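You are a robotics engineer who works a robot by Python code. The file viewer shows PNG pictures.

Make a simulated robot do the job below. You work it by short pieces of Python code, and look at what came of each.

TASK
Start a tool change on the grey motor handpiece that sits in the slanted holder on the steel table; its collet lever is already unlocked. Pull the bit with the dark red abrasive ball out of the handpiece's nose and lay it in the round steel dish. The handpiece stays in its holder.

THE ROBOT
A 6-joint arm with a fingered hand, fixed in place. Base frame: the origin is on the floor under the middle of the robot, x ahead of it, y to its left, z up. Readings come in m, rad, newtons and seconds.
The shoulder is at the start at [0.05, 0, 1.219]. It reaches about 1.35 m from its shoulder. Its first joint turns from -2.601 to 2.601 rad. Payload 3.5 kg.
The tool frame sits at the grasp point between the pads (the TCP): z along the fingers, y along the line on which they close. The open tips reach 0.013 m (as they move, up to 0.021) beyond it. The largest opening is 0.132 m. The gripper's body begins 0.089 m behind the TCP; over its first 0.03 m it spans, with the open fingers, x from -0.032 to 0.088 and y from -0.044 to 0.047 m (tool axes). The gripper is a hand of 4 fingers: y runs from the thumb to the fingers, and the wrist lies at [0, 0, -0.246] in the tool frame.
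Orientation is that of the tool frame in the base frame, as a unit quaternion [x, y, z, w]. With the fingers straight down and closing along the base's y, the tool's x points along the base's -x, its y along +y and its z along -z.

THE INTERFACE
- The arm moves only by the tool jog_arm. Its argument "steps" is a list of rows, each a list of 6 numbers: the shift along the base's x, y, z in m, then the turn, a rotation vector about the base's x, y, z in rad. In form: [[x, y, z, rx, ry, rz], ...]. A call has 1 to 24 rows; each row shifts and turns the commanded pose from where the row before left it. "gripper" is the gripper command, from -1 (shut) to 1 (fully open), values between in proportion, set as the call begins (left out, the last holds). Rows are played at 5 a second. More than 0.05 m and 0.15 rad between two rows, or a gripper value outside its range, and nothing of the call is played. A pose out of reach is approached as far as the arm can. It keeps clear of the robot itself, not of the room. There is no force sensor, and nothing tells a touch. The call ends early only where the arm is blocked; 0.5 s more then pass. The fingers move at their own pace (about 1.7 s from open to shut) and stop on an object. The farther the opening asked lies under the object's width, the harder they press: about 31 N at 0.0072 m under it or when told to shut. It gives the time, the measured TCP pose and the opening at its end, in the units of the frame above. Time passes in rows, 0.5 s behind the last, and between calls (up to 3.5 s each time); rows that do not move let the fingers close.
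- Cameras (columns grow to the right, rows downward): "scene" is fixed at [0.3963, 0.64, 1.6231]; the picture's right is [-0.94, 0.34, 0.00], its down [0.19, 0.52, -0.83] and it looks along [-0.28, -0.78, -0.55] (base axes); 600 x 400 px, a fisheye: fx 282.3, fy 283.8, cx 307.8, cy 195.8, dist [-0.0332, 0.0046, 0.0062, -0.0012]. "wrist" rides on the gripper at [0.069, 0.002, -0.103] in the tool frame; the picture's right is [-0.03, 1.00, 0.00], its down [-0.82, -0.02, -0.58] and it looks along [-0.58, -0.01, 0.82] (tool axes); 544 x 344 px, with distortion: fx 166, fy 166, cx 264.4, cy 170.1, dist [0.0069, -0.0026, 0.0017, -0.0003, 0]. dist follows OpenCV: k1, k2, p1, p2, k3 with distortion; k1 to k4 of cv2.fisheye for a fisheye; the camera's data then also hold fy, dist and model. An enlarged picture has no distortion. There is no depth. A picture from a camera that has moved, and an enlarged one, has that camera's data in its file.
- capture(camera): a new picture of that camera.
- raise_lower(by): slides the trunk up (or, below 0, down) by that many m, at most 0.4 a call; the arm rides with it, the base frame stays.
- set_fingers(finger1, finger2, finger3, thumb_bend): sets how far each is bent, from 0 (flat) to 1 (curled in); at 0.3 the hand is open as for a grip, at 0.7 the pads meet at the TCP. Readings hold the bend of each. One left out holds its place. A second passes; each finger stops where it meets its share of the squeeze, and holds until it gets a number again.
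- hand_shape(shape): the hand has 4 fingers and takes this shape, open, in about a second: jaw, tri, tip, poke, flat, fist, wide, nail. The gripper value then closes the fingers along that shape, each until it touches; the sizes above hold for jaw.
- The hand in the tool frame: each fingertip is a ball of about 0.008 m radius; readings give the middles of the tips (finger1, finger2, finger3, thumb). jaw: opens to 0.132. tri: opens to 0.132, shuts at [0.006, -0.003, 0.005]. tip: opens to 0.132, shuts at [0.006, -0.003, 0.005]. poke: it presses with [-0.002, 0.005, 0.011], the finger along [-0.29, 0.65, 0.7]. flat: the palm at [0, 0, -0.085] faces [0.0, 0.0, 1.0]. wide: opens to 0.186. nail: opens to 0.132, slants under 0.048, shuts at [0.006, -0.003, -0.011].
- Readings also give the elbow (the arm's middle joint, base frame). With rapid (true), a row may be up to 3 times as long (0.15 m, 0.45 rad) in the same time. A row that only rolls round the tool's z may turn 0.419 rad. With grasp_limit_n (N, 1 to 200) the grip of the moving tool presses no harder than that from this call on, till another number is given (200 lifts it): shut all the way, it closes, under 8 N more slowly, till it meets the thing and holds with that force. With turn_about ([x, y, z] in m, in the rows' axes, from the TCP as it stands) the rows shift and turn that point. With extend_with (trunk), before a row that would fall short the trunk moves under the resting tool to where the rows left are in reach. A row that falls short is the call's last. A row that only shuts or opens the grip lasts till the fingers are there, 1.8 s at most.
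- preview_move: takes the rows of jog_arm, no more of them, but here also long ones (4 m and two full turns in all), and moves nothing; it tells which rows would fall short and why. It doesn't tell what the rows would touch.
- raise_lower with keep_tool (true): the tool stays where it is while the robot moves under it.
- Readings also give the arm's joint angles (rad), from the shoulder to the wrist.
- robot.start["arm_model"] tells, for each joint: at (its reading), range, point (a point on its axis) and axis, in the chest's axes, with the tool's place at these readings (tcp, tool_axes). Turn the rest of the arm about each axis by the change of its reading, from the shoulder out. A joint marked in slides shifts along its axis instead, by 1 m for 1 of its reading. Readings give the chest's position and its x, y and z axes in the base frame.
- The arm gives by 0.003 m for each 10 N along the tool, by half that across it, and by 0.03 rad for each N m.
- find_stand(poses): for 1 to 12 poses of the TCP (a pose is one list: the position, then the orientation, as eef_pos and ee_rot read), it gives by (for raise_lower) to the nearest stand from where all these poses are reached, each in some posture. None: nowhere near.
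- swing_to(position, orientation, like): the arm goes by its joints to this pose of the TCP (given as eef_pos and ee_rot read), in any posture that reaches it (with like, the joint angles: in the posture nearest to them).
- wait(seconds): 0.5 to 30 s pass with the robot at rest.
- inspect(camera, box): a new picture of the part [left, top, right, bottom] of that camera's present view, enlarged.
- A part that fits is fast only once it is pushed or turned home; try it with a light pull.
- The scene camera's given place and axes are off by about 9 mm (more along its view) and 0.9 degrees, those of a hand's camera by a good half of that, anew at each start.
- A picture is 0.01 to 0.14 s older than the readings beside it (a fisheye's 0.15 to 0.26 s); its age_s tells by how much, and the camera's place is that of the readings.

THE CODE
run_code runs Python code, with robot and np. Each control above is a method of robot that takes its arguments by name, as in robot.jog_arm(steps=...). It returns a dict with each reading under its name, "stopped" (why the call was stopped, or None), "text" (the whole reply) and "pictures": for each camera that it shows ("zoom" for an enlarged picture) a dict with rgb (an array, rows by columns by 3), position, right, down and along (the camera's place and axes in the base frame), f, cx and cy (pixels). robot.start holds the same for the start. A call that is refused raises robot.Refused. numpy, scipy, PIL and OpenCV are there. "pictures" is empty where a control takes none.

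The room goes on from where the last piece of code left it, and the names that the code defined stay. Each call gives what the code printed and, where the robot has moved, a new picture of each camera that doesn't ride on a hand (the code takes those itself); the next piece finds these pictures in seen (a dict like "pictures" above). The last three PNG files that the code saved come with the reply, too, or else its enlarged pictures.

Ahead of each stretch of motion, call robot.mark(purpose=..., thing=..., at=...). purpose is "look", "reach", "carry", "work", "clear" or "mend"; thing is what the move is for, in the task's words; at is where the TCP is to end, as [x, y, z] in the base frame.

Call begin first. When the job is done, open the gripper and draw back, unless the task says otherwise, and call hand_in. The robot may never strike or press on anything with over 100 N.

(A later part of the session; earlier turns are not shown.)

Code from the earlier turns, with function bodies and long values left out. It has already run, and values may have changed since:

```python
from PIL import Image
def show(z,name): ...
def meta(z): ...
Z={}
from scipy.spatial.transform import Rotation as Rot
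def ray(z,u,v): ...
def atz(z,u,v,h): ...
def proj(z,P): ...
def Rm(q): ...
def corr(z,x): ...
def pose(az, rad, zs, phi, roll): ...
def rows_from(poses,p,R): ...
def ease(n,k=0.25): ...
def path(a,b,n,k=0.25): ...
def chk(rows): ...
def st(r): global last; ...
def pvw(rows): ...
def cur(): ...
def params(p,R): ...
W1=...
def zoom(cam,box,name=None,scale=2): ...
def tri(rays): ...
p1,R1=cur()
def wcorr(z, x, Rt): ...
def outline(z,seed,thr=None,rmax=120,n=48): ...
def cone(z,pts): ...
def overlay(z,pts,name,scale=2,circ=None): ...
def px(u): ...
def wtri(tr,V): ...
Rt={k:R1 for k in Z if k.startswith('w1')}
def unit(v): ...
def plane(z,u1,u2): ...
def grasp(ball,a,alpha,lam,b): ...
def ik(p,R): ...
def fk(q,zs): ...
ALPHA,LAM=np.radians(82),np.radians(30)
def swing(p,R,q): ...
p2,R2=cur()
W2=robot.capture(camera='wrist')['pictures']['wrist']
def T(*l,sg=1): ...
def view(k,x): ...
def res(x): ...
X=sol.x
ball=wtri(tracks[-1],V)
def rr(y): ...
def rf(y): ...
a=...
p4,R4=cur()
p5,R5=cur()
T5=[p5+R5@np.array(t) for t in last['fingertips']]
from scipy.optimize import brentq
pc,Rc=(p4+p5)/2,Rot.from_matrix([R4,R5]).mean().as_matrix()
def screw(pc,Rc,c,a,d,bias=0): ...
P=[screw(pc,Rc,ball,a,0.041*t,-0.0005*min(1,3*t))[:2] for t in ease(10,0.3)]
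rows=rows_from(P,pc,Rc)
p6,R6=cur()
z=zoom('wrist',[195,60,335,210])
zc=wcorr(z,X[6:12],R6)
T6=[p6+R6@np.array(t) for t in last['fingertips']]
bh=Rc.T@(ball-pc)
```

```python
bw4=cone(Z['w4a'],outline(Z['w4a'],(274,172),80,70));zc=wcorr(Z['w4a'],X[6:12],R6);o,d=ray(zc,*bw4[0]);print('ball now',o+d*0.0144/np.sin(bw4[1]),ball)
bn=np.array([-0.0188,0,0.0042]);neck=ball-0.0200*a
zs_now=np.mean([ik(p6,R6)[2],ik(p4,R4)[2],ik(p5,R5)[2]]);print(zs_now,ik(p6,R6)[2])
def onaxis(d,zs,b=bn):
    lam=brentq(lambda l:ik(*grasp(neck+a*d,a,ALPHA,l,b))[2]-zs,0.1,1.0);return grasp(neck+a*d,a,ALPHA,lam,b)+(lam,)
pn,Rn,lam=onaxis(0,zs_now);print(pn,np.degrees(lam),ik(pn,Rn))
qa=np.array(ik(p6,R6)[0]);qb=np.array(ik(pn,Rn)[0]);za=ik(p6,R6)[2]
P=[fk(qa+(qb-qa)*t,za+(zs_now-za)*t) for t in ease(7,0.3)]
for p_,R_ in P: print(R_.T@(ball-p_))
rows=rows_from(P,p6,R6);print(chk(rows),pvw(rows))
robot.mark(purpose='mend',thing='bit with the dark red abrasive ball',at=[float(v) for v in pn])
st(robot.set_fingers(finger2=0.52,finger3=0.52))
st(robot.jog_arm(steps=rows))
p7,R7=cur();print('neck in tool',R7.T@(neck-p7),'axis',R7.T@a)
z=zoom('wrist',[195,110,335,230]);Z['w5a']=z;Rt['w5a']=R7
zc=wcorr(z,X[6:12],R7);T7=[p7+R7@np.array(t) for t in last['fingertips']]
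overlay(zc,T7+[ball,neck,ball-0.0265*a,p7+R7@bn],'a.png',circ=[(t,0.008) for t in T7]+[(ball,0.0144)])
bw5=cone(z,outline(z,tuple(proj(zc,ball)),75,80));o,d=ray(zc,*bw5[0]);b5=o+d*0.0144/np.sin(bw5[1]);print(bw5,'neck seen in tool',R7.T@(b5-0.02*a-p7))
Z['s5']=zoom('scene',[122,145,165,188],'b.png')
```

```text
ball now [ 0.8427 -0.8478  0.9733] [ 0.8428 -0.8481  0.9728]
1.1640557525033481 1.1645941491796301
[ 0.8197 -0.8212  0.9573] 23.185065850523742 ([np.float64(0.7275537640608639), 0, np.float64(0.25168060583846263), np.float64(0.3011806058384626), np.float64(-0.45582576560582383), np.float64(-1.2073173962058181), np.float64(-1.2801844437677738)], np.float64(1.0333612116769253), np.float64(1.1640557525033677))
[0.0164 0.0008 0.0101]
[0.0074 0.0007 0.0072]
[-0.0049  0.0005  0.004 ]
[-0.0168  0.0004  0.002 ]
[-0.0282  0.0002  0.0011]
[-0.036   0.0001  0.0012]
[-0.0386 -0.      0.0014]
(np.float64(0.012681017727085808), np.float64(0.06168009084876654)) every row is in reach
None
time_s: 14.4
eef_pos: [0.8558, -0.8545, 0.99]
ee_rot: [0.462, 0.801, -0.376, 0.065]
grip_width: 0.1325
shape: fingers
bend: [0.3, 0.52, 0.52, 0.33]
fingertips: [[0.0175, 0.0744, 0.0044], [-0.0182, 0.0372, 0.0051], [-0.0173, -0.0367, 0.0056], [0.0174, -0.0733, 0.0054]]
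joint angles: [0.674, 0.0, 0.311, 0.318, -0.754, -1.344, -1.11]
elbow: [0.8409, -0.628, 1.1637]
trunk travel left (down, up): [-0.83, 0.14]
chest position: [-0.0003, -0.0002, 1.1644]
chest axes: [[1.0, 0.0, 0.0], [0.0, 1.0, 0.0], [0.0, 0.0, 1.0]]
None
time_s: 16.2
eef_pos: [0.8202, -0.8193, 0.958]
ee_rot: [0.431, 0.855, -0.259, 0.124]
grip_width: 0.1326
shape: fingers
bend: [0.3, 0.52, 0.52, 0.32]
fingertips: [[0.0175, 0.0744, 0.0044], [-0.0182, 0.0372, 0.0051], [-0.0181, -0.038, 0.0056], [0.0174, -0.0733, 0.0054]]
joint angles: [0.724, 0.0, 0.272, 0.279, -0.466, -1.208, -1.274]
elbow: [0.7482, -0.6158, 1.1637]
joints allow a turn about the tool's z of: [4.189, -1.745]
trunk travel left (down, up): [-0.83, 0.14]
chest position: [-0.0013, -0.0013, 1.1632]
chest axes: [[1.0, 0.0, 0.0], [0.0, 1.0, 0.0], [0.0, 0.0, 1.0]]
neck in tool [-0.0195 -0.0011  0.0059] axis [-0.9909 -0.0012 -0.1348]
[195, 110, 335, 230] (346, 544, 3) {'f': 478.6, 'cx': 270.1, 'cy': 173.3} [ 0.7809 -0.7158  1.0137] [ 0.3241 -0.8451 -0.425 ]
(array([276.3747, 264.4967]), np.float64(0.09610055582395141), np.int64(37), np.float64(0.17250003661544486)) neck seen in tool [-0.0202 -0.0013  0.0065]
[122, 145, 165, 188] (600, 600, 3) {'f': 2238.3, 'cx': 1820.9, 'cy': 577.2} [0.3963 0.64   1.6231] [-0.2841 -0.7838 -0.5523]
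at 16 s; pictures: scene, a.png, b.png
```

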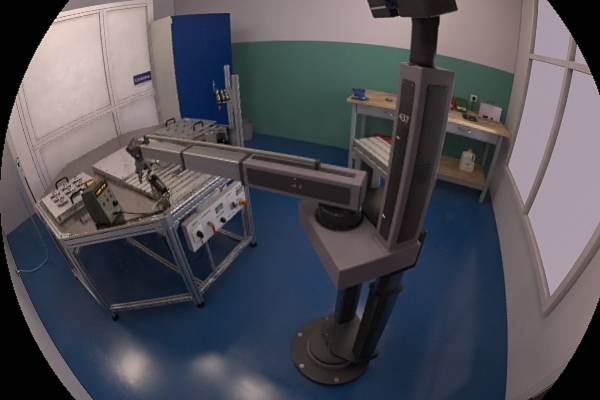

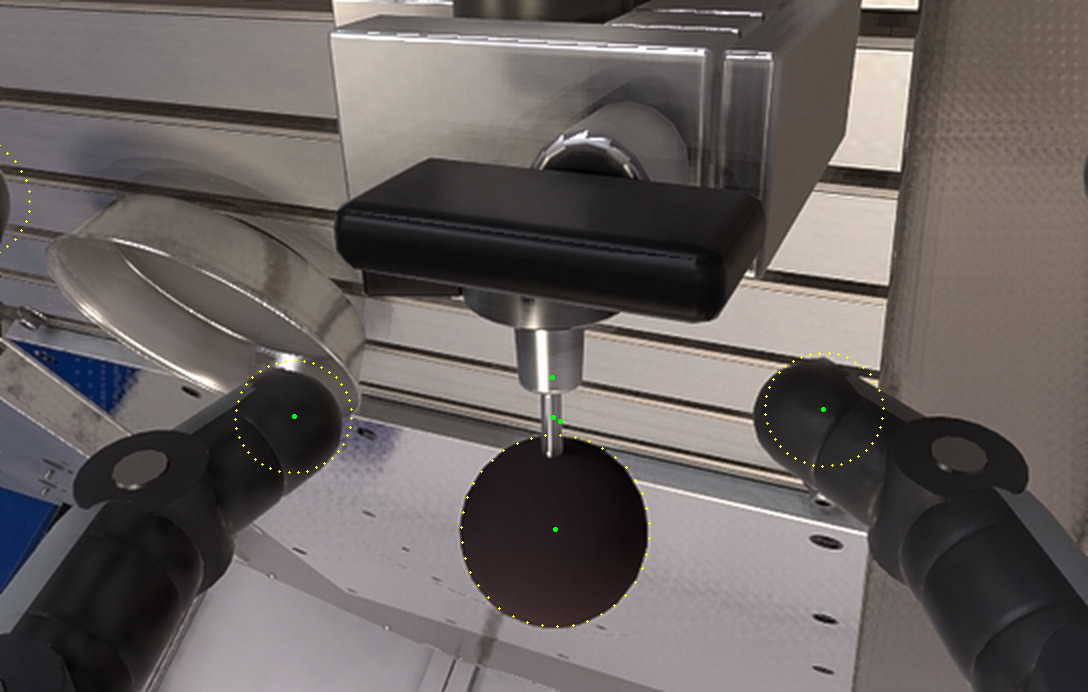

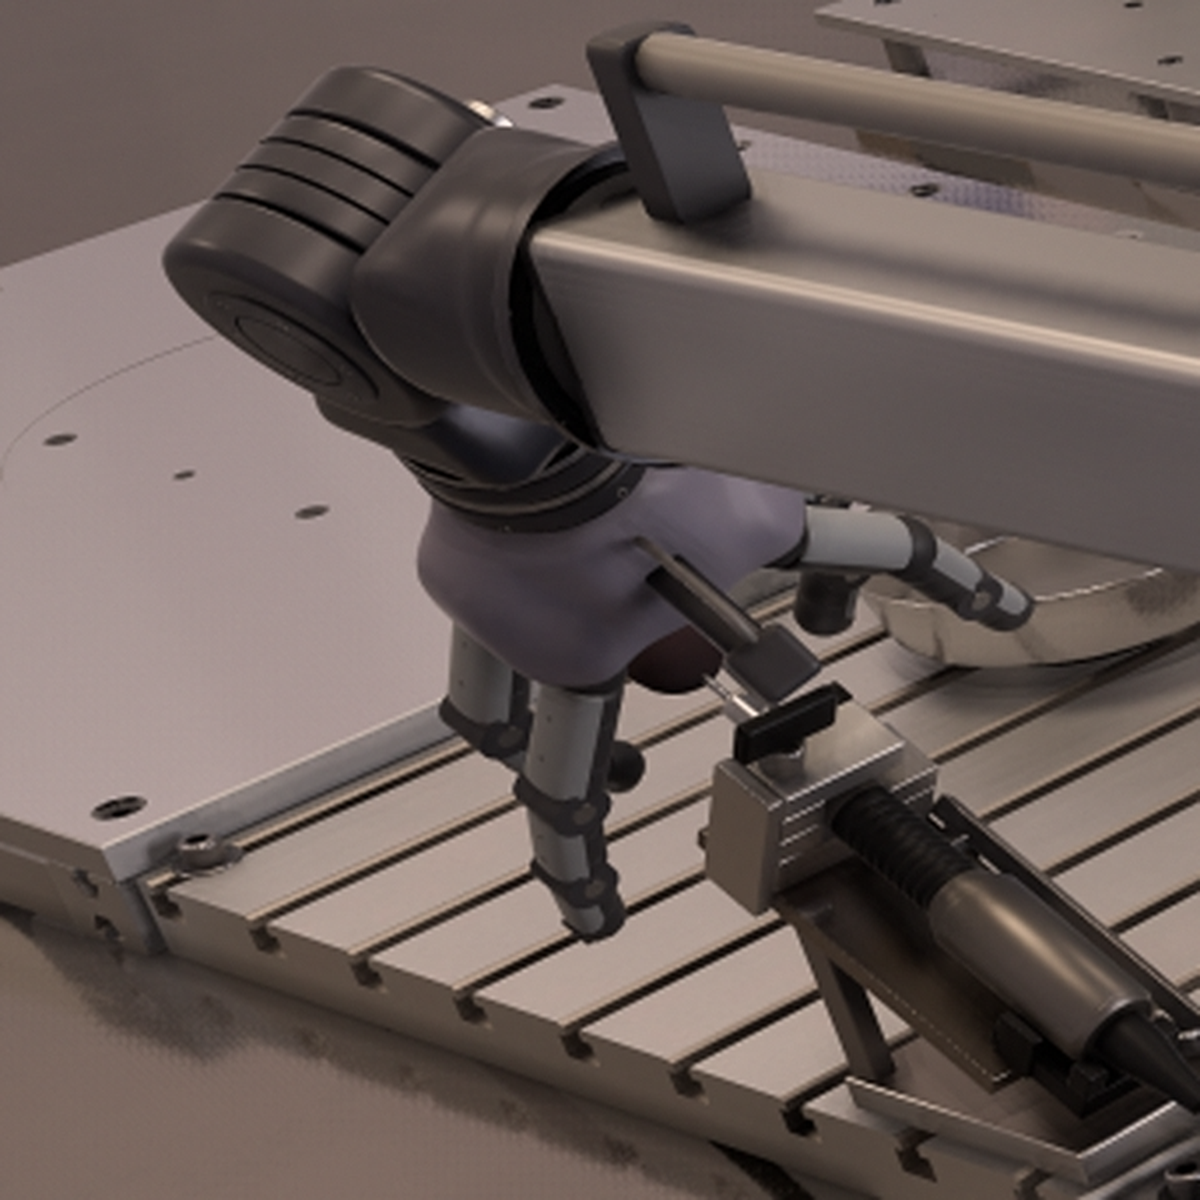

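```python
def see_ball(Rtool,ptool,guess,box=[195,110,335,230],thr=75):
    z=robot.inspect(camera='wrist',box=box)['pictures']['zoom'];zc=wcorr(z,X[6:12],Rtool)
    bw=cone(z,outline(z,tuple(proj(zc,guess)),thr,90));o,d=ray(zc,*bw[0]);return z,zc,o+d*0.0144/np.sin(bw[1]),bw
r=robot.capture(camera='wrist');print(r['text'])
z,zc,b5,bw=see_ball(R7,p7,ball);print(z['position']-Z['w5a']['position'],bw,b5)
```

```text
taken
[0. 0. 0.] (array([276.397 , 264.4898]), np.float64(0.09605945886453014), np.int64(37), np.float64(0.1692895795399564)) [ 0.843  -0.8491  0.9727]
at 16 s; pictures: 224_zoom.png
```

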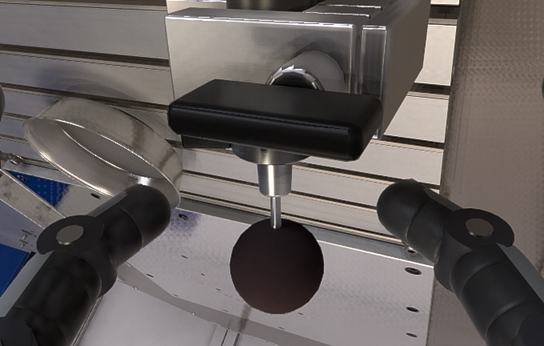

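```python
d=R7@np.array([-0.0012,-0.0010,0.0013]);print(d)
st(robot.jog_arm(steps=[[float(v) for v in d]+[0,0,0]]))
p8,R8=cur()
z,zc,b8,bw=see_ball(R8,p8,ball);nt=R8.T@(b8-0.02*a-p8);print('neck seen in tool',nt,R8.T@(neck-p8))
if abs(nt[2]-0.005)<0.0016 and abs(nt[0]+0.0188)<0.0016:
    st(robot.set_fingers(finger2=0.74,finger3=0.74))
    p8,R8=cur()
    z,zc,b8,bw=see_ball(R8,p8,ball,[225,140,315,230]);print('ball',b8,'in tool',R8.T@(b8-p8))
T8=[p8+R8@np.array(t) for t in last['fingertips']]
overlay(zc,T8+[ball,neck,ball-0.0265*a],'a.png',circ=[(t,0.008) for t in T8]+[(ball,0.0144)])
Z['s6']=zoom('scene',[135,155,165,185],'b.png')
```

```text
[-0.0001 -0.002  -0.0002]
None
time_s: 16.7
eef_pos: [0.8217, -0.8226, 0.958]
ee_rot: [0.432, 0.855, -0.259, 0.122]
grip_width: 0.1326
shape: fingers
bend: [0.3, 0.52, 0.52, 0.32]
fingertips: [[0.0175, 0.0744, 0.0044], [-0.0182, 0.0372, 0.0051], [-0.0181, -0.038, 0.0056], [0.0174, -0.0733, 0.0054]]
joint angles: [0.726, 0.0, 0.272, 0.281, -0.464, -1.208, -1.276]
elbow: [0.7466, -0.617, 1.1655]
joints allow a turn about the tool's z of: [4.189, -1.745]
trunk travel left (down, up): [-0.83, 0.14]
chest position: [-0.0013, -0.0014, 1.1632]
chest axes: [[1.0, 0.0, 0.0], [0.0, 1.0, 0.0001], [0.0, -0.0001, 1.0]]
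neck seen in tool [-0.0156 -0.0009  0.004 ] [-0.0164 -0.0006  0.0041]
[135, 155, 165, 185] (600, 600, 3) {'f': 2238.3, 'cx': 1731.4, 'cy': 536.1} [0.3963 0.64   1.6231] [-0.2841 -0.7838 -0.5523]
at 17 s; pictures: scene, a.png, b.png
```

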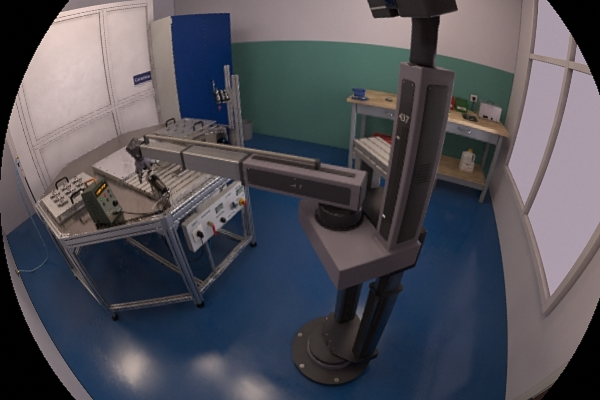

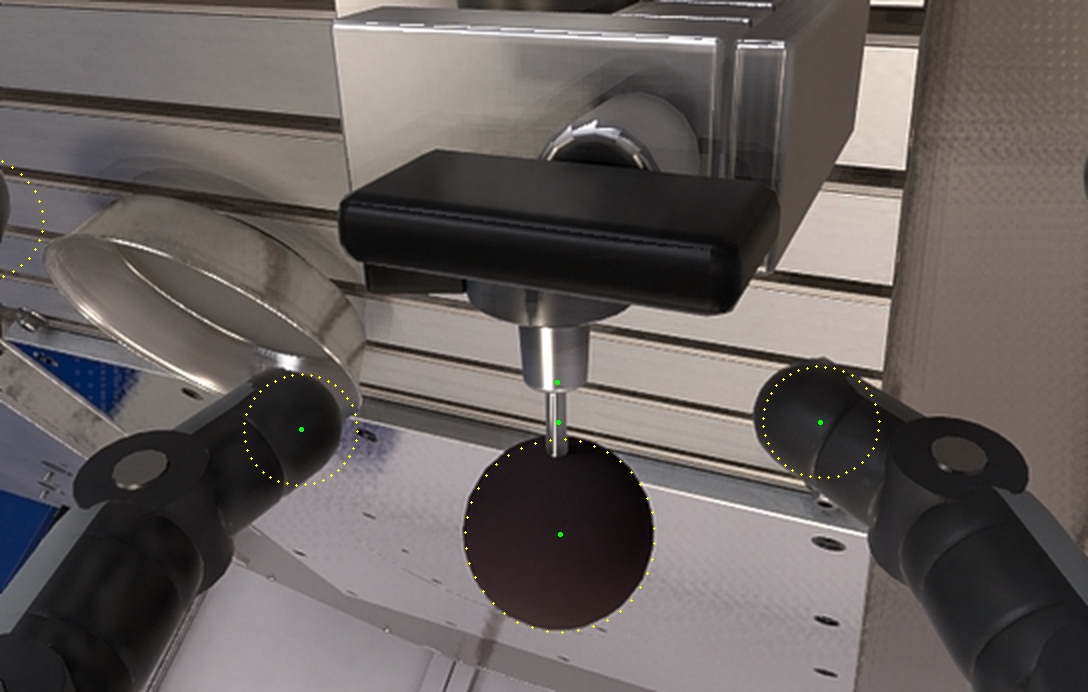

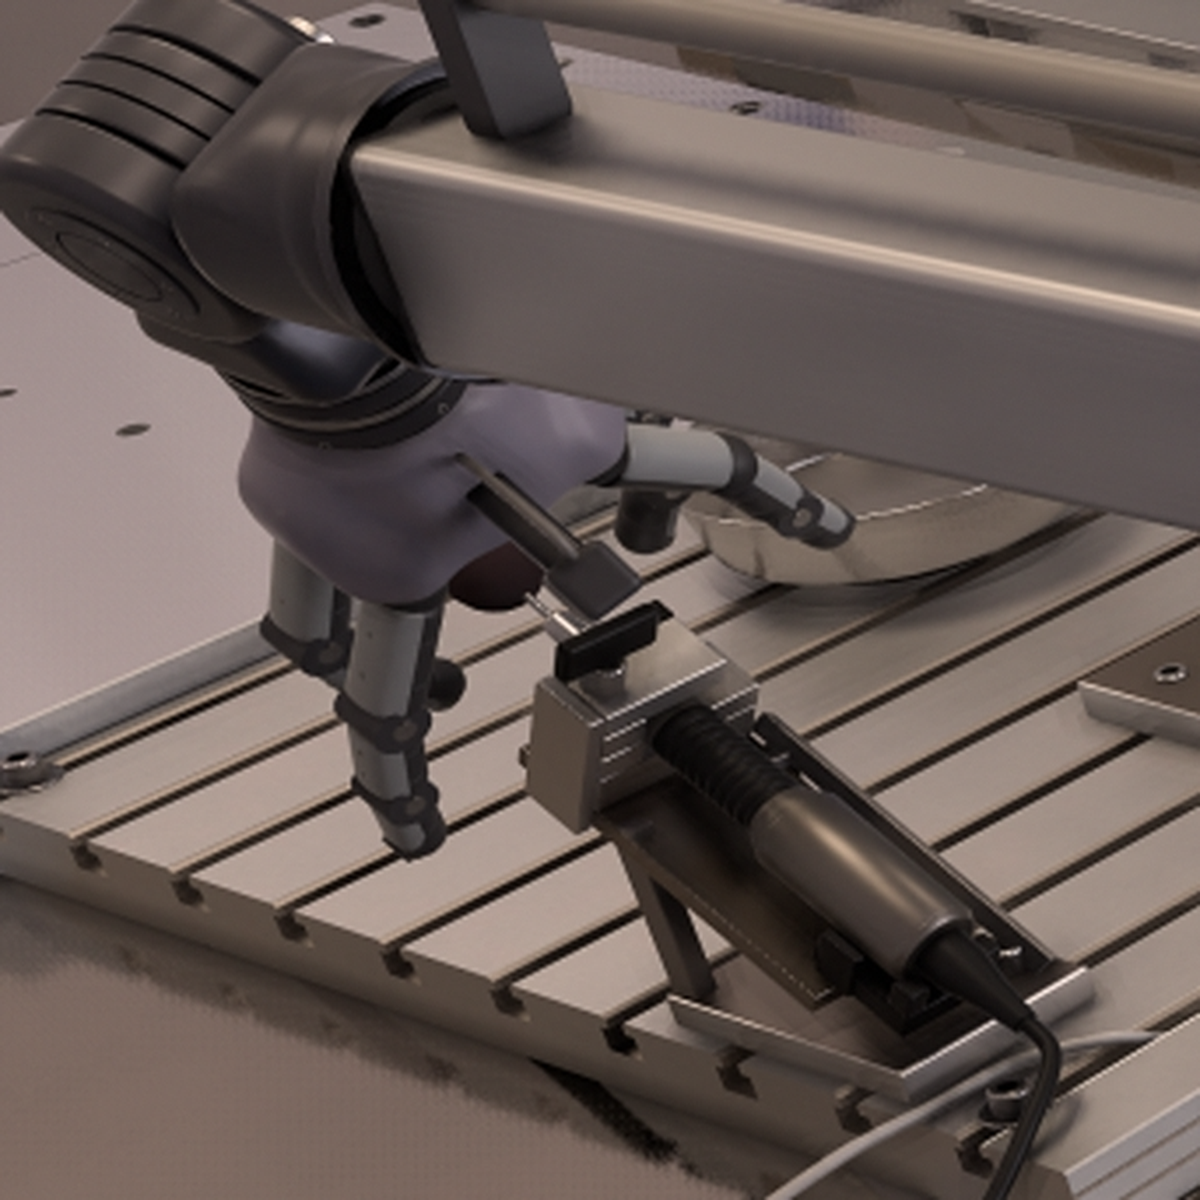

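```python
for zz,p_,R_ in((W1,p1,R1),(W2,p2,R2),(Z['w3a'],p4,R4),(Z['w3b'],p5,R5),(Z['w4a'],p6,R6),(Z['w5a'],p7,R7),(z,p8,R8)):
    print(R_.T@(zz['position']-p_),R_.T@zz['along'])
zz=wcorr(Z['w1e'],X[6:12],R1)
CT={'position':R1.T@(zz['position']-p1),**{k:R1.T@zz[k] for k in('right','down','along')}}
def tcam(z): return {**z,**CT}
def ball_tool(z,guess,thr=75):
    zc=tcam(z);bw=cone(zc,outline(z,tuple(proj(zc,guess)),thr,100));o,d=ray(zc,*bw[0]);return o+d*0.0144/np.sin(bw[1]),bw
at_=R8.T@a
for zz in(Z['w5a'],z):
    b,bw=ball_tool(zz,np.array([-0.039,0,0.002]));print(b,'neck',b-0.02*at_,bw)
print(ball_tool(Z['w3a'],np.array([-0.02,0,0.005])))
```

```text
[ 0.07    0.0026 -0.1034] [-0.5777 -0.0138  0.816 ]
[ 0.0684  0.0009 -0.1042] [-0.5771 -0.0136  0.8165]
[ 0.0699  0.0015 -0.1035] [-0.5782 -0.0152  0.8157]
[ 0.0699  0.0017 -0.1035] [-0.5784 -0.0166  0.8155]
[ 0.0695  0.0018 -0.1047] [-0.5788 -0.0103  0.8154]
[ 0.0689  0.0009 -0.103 ] [-0.5775 -0.0146  0.8162]
[ 0.0722  0.0006 -0.104 ] [-0.5779 -0.0144  0.816 ]
[-0.0386  0.0005  0.0031] neck [-0.0188  0.0005  0.0058] (array([276.4295, 264.4612]), np.float64(0.09641961814044925), np.int64(44), np.float64(0.215848441518963))
[-0.0375  0.0012  0.0018] neck [-0.0177  0.0012  0.0046] (array([278.6105, 264.9271]), np.float64(0.09749765457120682), np.int64(36), np.float64(0.1498690633610127))
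(array([-0.021 ,  0.0011,  0.0063]), (array([278.3723, 255.8129]), np.float64(0.10306171070269522), np.int64(32), np.float64(0.1386493267971177)))
at 17 s; pictures: none, as the robot has not moved
```

```python
robot.mark(purpose='reach',thing='bit with the dark red abrasive ball',at=[float(v) for v in p8])
st(robot.set_fingers(finger2=0.74,finger3=0.74))
p8,R8=cur()
z=zoom('wrist',[215,135,325,235]);b,bw=ball_tool(z,np.array([-0.038,0,0.002]),60);print(b,'neck',b-0.02*at_,bw)
T8=[np.array(t) for t in last['fingertips']]
overlay(tcam(z),T8+[b,b-0.0265*at_],'a.png',circ=[(t,0.008) for t in T8]+[(b,0.0144)])
Z['s6']=zoom('scene',[135,155,165,185],'b.png')
```

```text
None
time_s: 18.0
eef_pos: [0.8195, -0.8197, 0.9574]
ee_rot: [0.431, 0.856, -0.259, 0.122]
grip_width: 0.1327
shape: fingers
bend: [0.3, 0.71, 0.71, 0.33]
fingertips: [[0.0175, 0.0744, 0.0044], [-0.018, 0.0078, 0.0032], [-0.0186, -0.0062, 0.0028], [0.0174, -0.0733, 0.0054]]
joint angles: [0.726, 0.0, 0.272, 0.281, -0.464, -1.21, -1.276]
elbow: [0.7462, -0.6186, 1.1634]
trunk travel left (down, up): [-0.83, 0.14]
chest position: [-0.0014, -0.0011, 1.1632]
chest axes: [[1.0, 0.0, 0.0001], [0.0, 1.0, -0.0002], [-0.0001, 0.0002, 1.0]]
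[215, 135, 325, 235] (346, 544, 3) {'f': 574.7, 'cx': 252.5, 'cy': 121.5} [ 0.7802 -0.7161  1.0142] [ 0.3213 -0.8448 -0.428 ]
[-0.0336  0.0007 -0.0012] neck [-0.0138  0.0008  0.0016] (array([260.9612, 229.2539]), np.float64(0.1008364305403258), np.int64(27), np.float64(1.1701113221991601))
[135, 155, 165, 185] (600, 600, 3) {'f': 2238.3, 'cx': 1731.4, 'cy': 536.1} [0.3963 0.64   1.6231] [-0.2841 -0.7838 -0.5523]
at 18 s; pictures: scene, a.png, b.png
```

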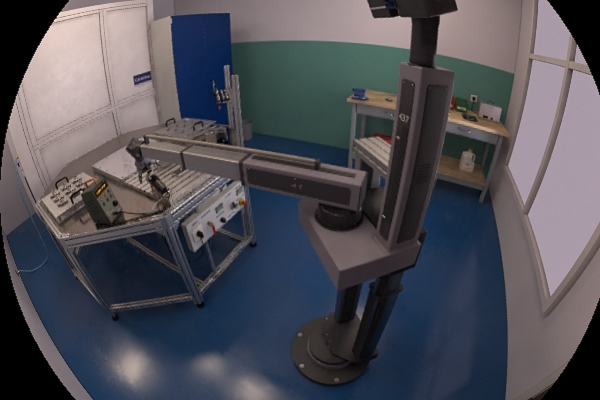

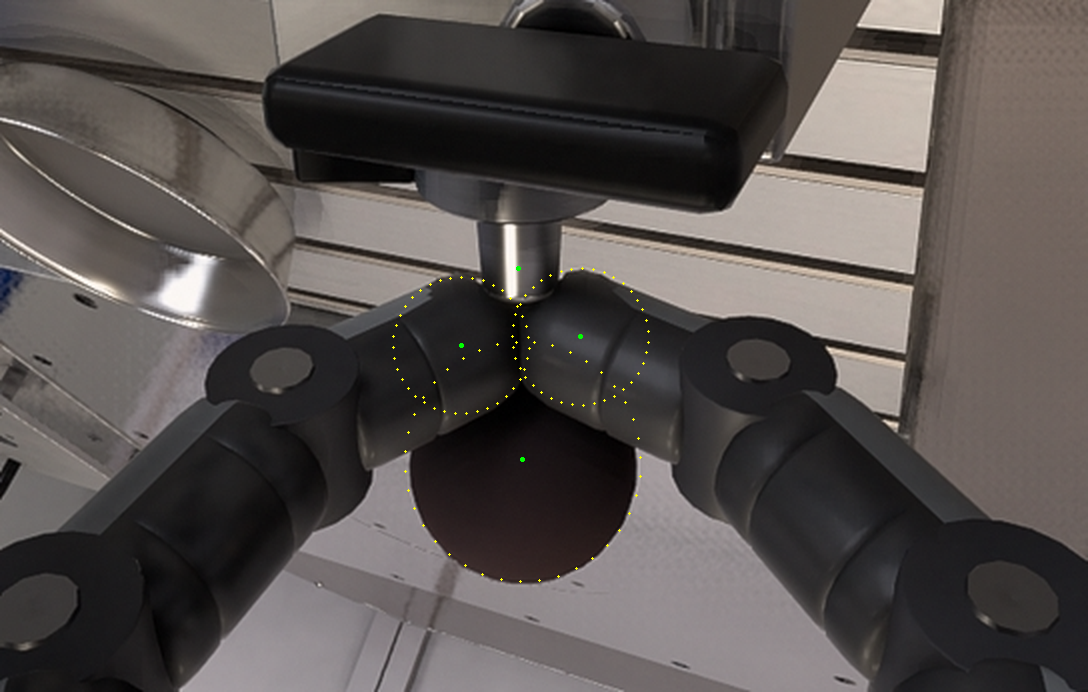

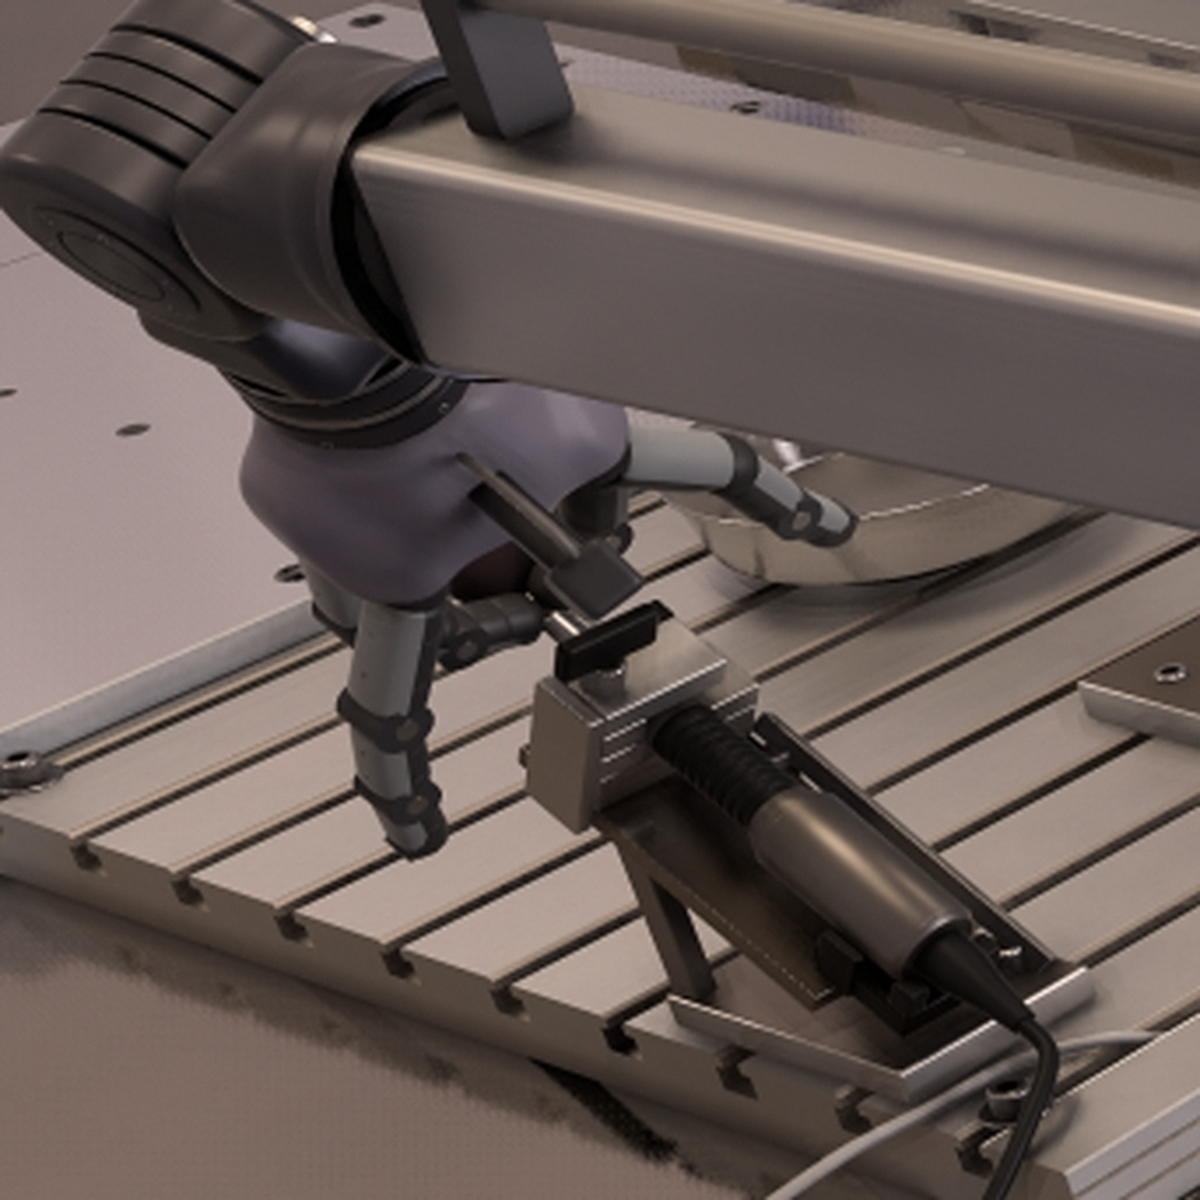

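```python
Z['w6a']=z
pc=np.mean([np.array([0.8217,-0.8226,0.958]),p8,p8],axis=0);Rc=R8;print(pc,ik(pc,Rc))
def pull(d0,d1,n):
    P0=screw(pc,Rc,ball,a,d0) if d0>0 else (pc,Rc)
    P=[screw(pc,Rc,ball,a,d0+(d1-d0)*t)[:2] for t in ease(n,0.3)]
    return rows_from(P,P0[0],P0[1]),P[-1]
rows,Pe=pull(0,0.012,5);print(pvw(rows))
robot.mark(purpose='work',thing='bit with the dark red abrasive ball',at=[float(v) for v in screw(pc,Rc,ball,a,0.045)[0]])
st(robot.jog_arm(steps=rows))
p9,R9=cur();print(p9-Pe[0],Rot.from_matrix(R9@Pe[1].T).as_rotvec())
z=zoom('wrist',[215,135,325,235]);Z['w7a']=z
T8=[np.array(t) for t in last['fingertips']];b=np.array([-0.0375,0.0012,0.0018])
overlay(tcam(z),T8+[b],'a.png',circ=[(b,0.0144)])
Z['s7']=zoom('scene',[135,155,165,185],'b.png')
```

```text
[ 0.8202 -0.8207  0.9576] ([np.float64(0.7250213816629916), 0, np.float64(0.2518962143929908), np.float64(0.3013962143929908), np.float64(-0.4654414556213993), np.float64(-1.2101814773409307), np.float64(-1.276770647651292)], np.float64(1.0337924287859817), np.float64(1.1636263006491))
every row is in reach
None
time_s: 19.5
eef_pos: [0.8243, -0.8233, 0.9634]
ee_rot: [0.442, 0.845, -0.281, 0.106]
grip_width: 0.1327
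shape: fingers
bend: [0.3, 0.72, 0.72, 0.33]
fingertips: [[0.0175, 0.0744, 0.0044], [-0.0182, 0.0036, 0.0022], [-0.0178, -0.0063, 0.0015], [0.0174, -0.0733, 0.0054]]
joint angles: [0.712, 0.0, 0.279, 0.288, -0.525, -1.246, -1.23]
elbow: [0.7656, -0.6202, 1.1652]
joints allow a turn about the tool's z of: [4.189, -1.745]
trunk travel left (down, up): [-0.83, 0.14]
chest position: [0.0008, 0.0015, 1.1646]
chest axes: [[1.0, 0.0, 0.0001], [0.0, 1.0, -0.0005], [-0.0001, 0.0005, 1.0]]
[-0.0035  0.0043 -0.0005] [ 0.0151 -0.0046 -0.0034]
[215, 135, 325, 235] (346, 544, 3) {'f': 574.7, 'cx': 252.5, 'cy': 121.5} [ 0.7921 -0.7164  1.0187] [ 0.269  -0.8687 -0.416 ]
[135, 155, 165, 185] (600, 600, 3) {'f': 2238.3, 'cx': 1731.4, 'cy': 536.1} [0.3963 0.64   1.6231] [-0.2841 -0.7838 -0.5523]
at 20 s; pictures: scene, a.png, b.png
```

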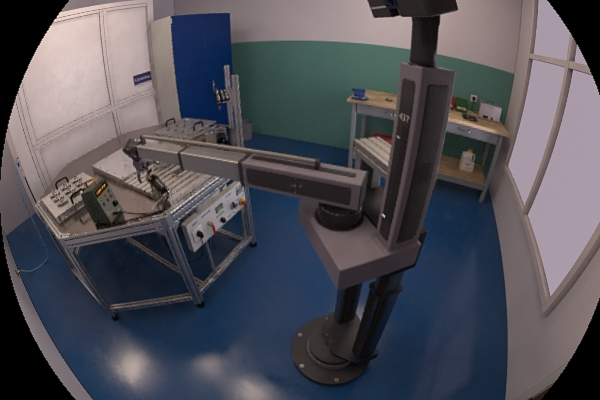

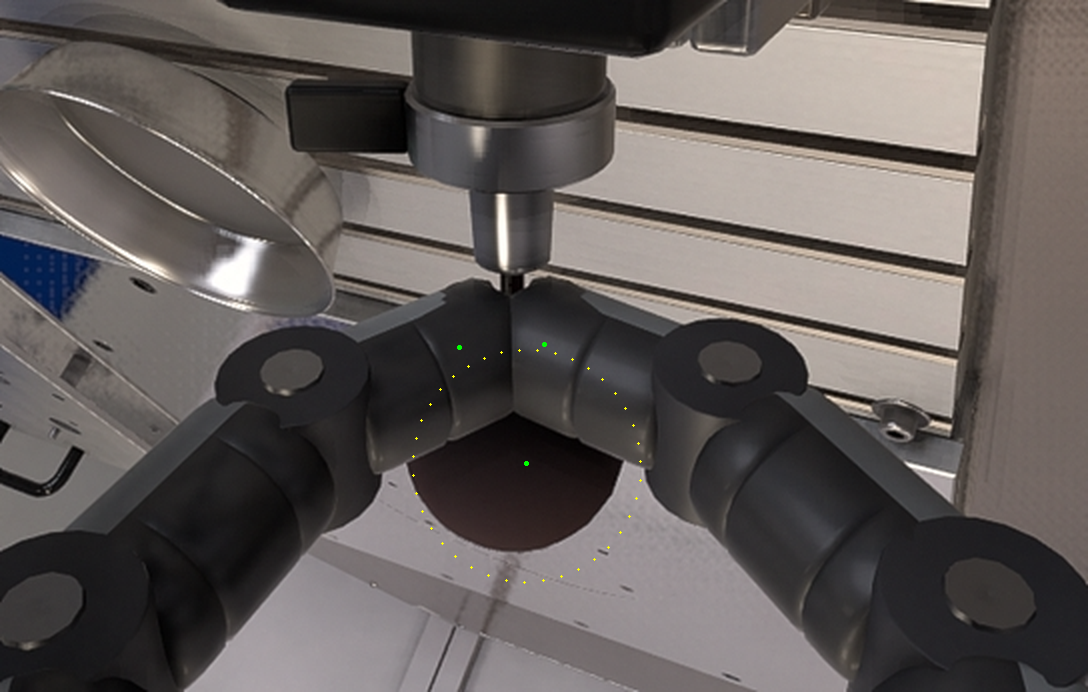

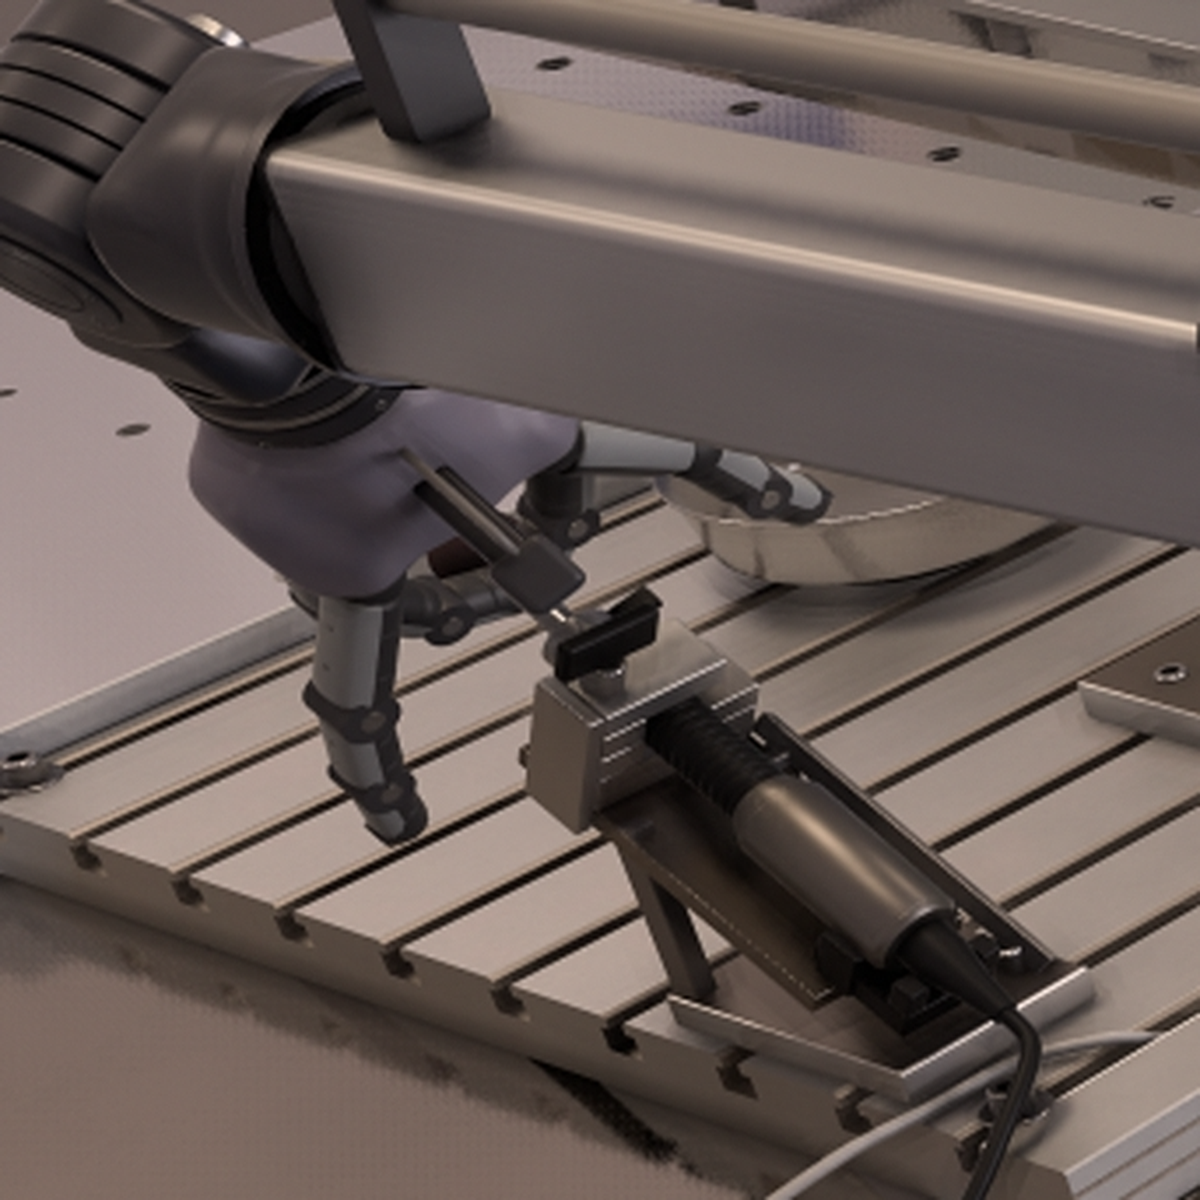

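```python
z=zoom('wrist',[215,110,325,215],'a.png');Z['w7b']=z
z=zoom('wrist',[190,20,350,150],'b.png');Z['w7c']=z
Z['s7b']=zoom('scene',[135,155,165,185])
A=Z['s6']['rgb'][260:600,230:570];B=Z['s7b']['rgb'][260:600,230:570]
Image.fromarray(np.hstack([A,B])).resize((2040,1020),Image.LANCZOS).save('c.png')
```

```text
[215, 110, 325, 215] (346, 544, 3) {'f': 546.6, 'cx': 253.3, 'cy': 198.0} [ 0.7921 -0.7165  1.0187] [ 0.2697 -0.8689 -0.415 ]
[190, 20, 350, 150] (346, 544, 3) {'f': 440.8, 'cx': 256.9, 'cy': 398.9} [ 0.7921 -0.7165  1.0187] [ 0.2697 -0.8689 -0.415 ]
[135, 155, 165, 185] (600, 600, 3) {'f': 2238.3, 'cx': 1731.4, 'cy': 536.1} [0.3963 0.64   1.6231] [-0.2841 -0.7838 -0.5523]
at 20 s; pictures: a.png, b.png
```

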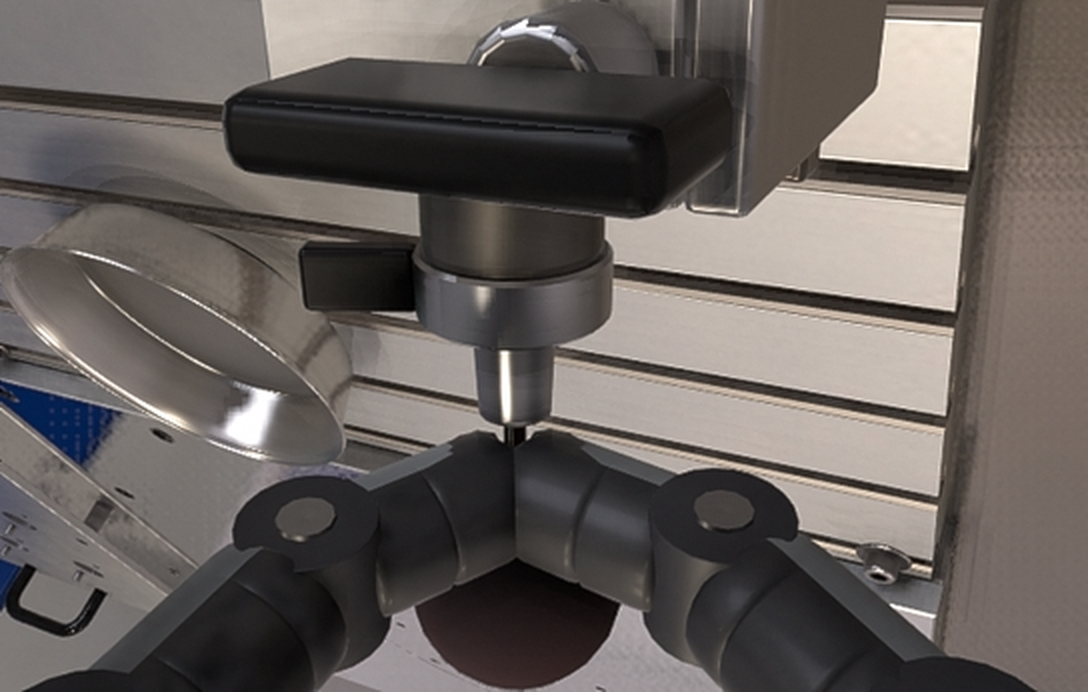

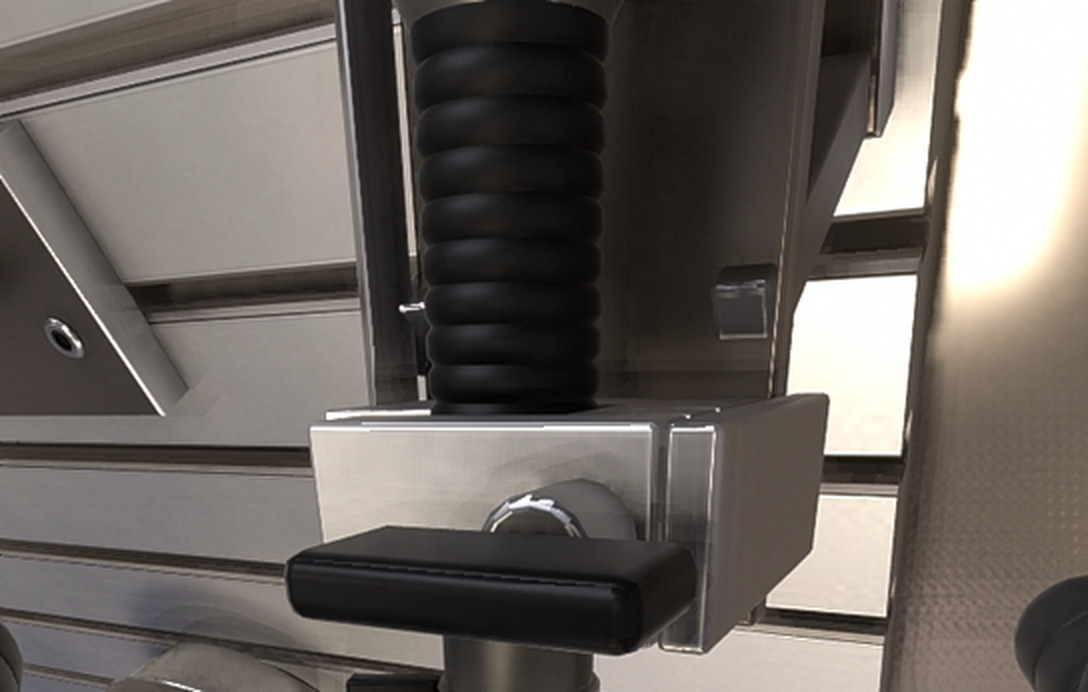

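View /workdir/runs/start0/c.png

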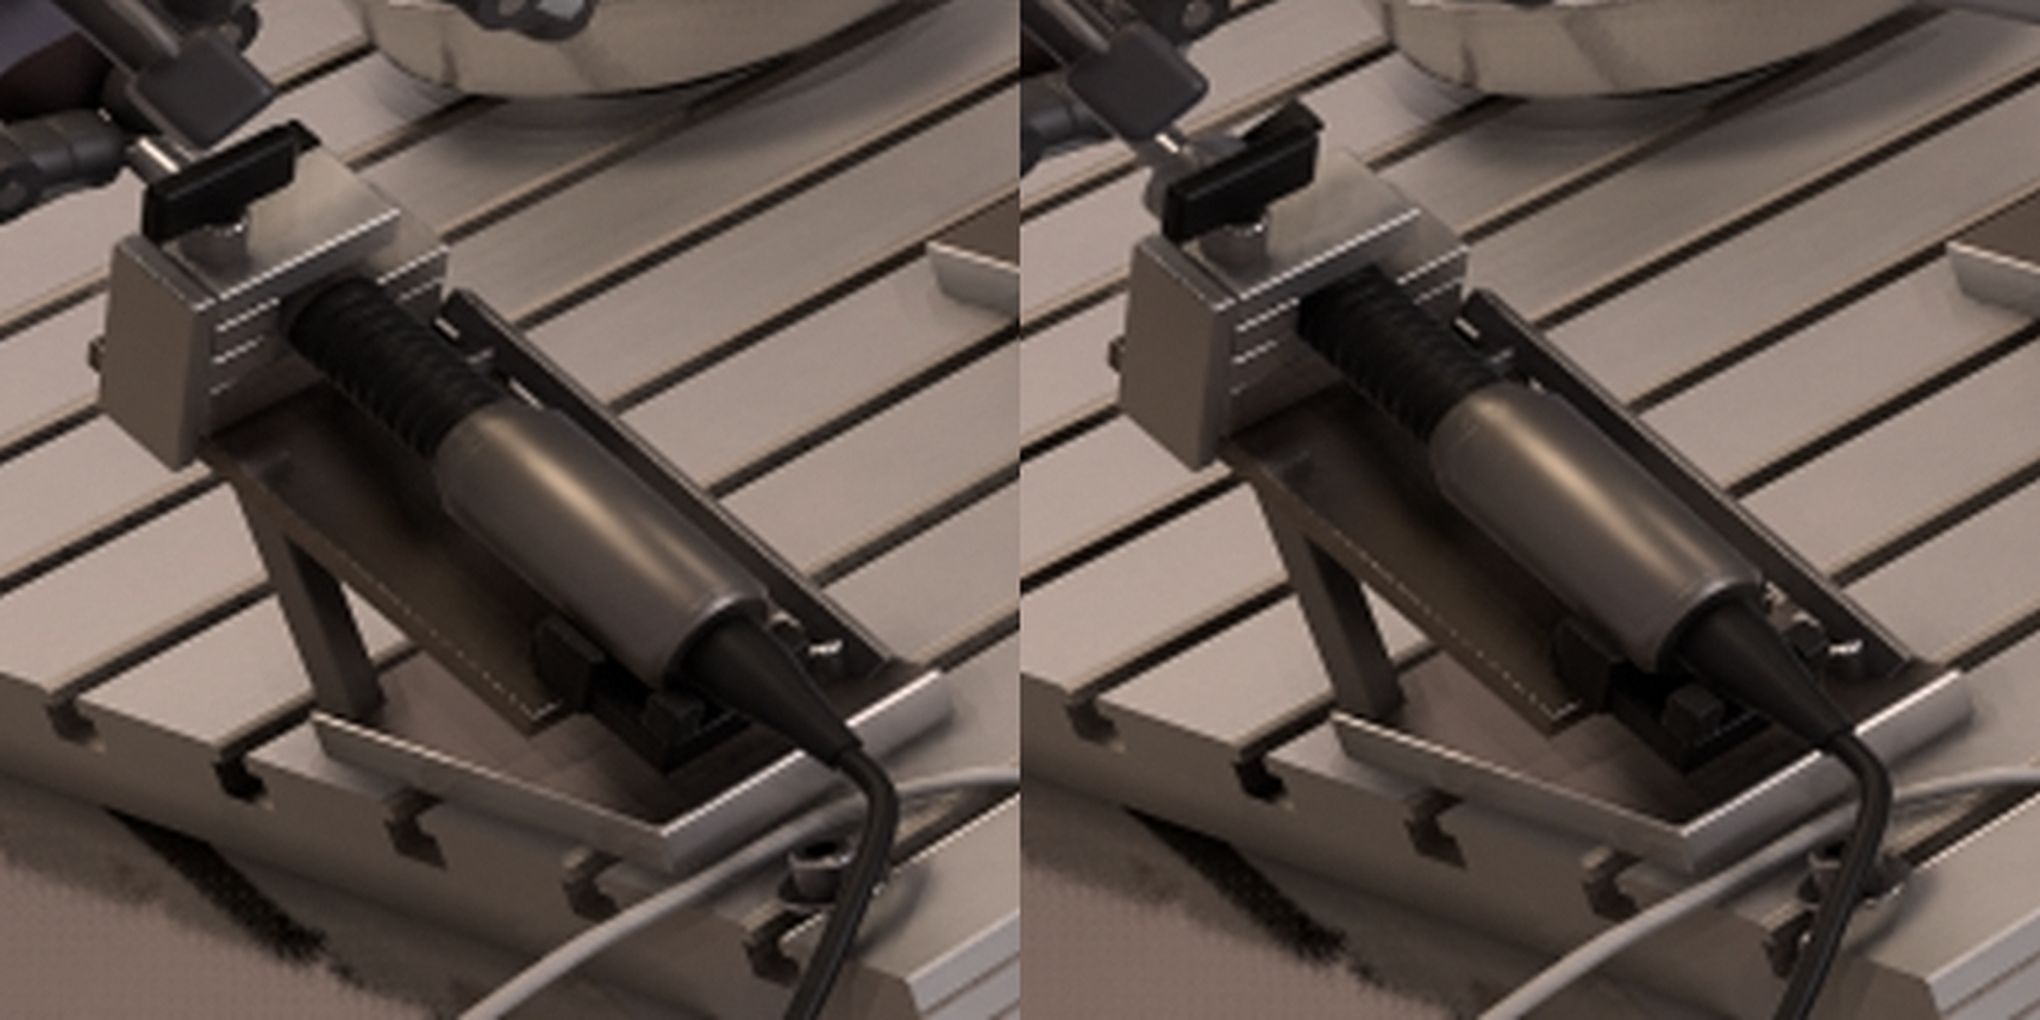

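```python
print('cmd',np.round(ik(*Pe)[0],4),ik(*Pe)[1:]);print('meas',last['joint angles'],np.round(ik(p9,R9)[0],4),ik(p9,R9)[1:])
print('start',np.round(ik(pc,Rc)[0],4))
def arcfit(z,seed,angs,thr,R=0.0144):
    from scipy.ndimage import map_coordinates,gaussian_filter
    f=gaussian_filter(z['rgb'][...,1].astype(float),0.6);pts=[]
    for a_ in np.radians(angs):
        rr_=np.arange(3,110,0.25);v=map_coordinates(f,[seed[1]+rr_*np.sin(a_),seed[0]+rr_*np.cos(a_)],order=1,mode='nearest');i=np.argmax(v>thr)
        if v[i]>thr:
            j0=max(i-8,1);j=j0+np.argmax(np.diff(v[j0:i+8]));pts.append((seed[0]+(rr_[j]+.125)*np.cos(a_),seed[1]+(rr_[j]+.125)*np.sin(a_)))
    zc=tcam(z);bw=cone(zc,np.array(pts));o,d=ray(zc,*bw[0]);return o+d*R/np.sin(bw[1]),bw
print('before',arcfit(Z['w6a'],(262,240),np.arange(2,179,4),100))
print('now',arcfit(Z['w7a'],(257,235),np.arange(5,176,4),100))
# nose ring width as a depth cue
for k,(l,r_),v in(('w3a',(437,660),175),('w7a',(407,615),135)):
    zc=tcam(Z[k]);d1=ray(zc,*px((l,v)))[1];d2=ray(zc,*px((r_,v)))[1];print(k,np.arccos(d1@d2)/2,unit(d1+d2))
```

```text
cmd [ 0.7105  0.      0.2596  0.3091 -0.5411 -1.2394 -1.2293] (np.float64(1.0491697732695922), np.float64(1.1636263006490999))
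meas [0.712, 0.0, 0.279, 0.288, -0.525, -1.246, -1.23] [ 0.7121  0.      0.2577  0.3072 -0.5261 -1.2459 -1.231 ] (np.float64(1.045444013177814), np.float64(1.1653325088586675))
start [ 0.725   0.      0.2519  0.3014 -0.4654 -1.2102 -1.2768]
before (array([-0.0389,  0.0007,  0.0028]), (array([260.9542, 232.5196]), np.float64(0.09641521394489515), np.int64(40), np.float64(0.2036199258722283)))
now (array([-0.0389, -0.0004,  0.0078]), (array([256.6362, 218.6687]), np.float64(0.09415478330187588), np.int64(40), np.float64(0.16034294230382173)))
w3a 0.0947969166815182 [-0.3935 -0.0011  0.9193]
w7a 0.08984052916531836 [-0.4945 -0.0063  0.8691]
at 20 s; pictures: none, as the robot has not moved
```

```python
rows,Pe=pull(0.012,0.0005,4);print(pvw(rows))
robot.mark(purpose='mend',thing='grey motor handpiece',at=[float(v) for v in Pe[0]])
st(robot.jog_arm(steps=rows))
p10,R10=cur();print(p10-Pe[0],Rot.from_matrix(R10@Pe[1].T).as_rotvec())
z=zoom('wrist',[215,135,325,235]);Z['w8a']=z
b,bw=arcfit(z,(260,238),np.arange(5,176,4),100);print(b,bw)
overlay(tcam(z),[np.array(t) for t in last['fingertips']]+[b],'a.png',circ=[(b,0.0144)])
Z['s8']=zoom('scene',[135,155,165,185])
A=Z['s6']['rgb'][260:600,230:570];B=Z['s8']['rgb'][260:600,230:570]
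Image.fromarray(np.hstack([A,B])).resize((1360,680),Image.LANCZOS).save('b.png')
```

```text
every row is in reach
None
time_s: 21.5
eef_pos: [0.8227, -0.8225, 0.9606]
ee_rot: [0.43, 0.854, -0.264, 0.128]
grip_width: 0.1327
shape: fingers
bend: [0.3, 0.72, 0.72, 0.33]
fingertips: [[0.0175, 0.0744, 0.0044], [-0.0182, 0.0036, 0.0022], [-0.0176, -0.0042, 0.0021], [0.0174, -0.0733, 0.0054]]
joint angles: [0.724, 0.0, 0.274, 0.281, -0.473, -1.199, -1.271]
elbow: [0.7501, -0.6194, 1.1628]
joints allow a turn about the tool's z of: [4.189, -1.571]
trunk travel left (down, up): [-0.83, 0.14]
chest position: [-0.0002, 0.0015, 1.1639]
chest axes: [[1.0, 0.0, 0.0007], [0.0, 1.0, -0.0007], [-0.0007, 0.0007, 1.0]]
[ 0.0022 -0.0015  0.0027] [-0.0131 -0.0078  0.0036]
[215, 135, 325, 235] (346, 544, 3) {'f': 574.7, 'cx': 252.5, 'cy': 121.5} [ 0.7834 -0.7167  1.0156] [ 0.3244 -0.8498 -0.4155]
[-0.0418 -0.0006  0.0069] (array([256.1607, 228.9589]), np.float64(0.09329906787323584), np.int64(34), np.float64(0.14209126559761034))
[135, 155, 165, 185] (600, 600, 3) {'f': 2238.3, 'cx': 1731.4, 'cy': 536.1} [0.3963 0.64   1.6231] [-0.2841 -0.7838 -0.5523]
at 21 s; pictures: scene, a.png, b.png
```

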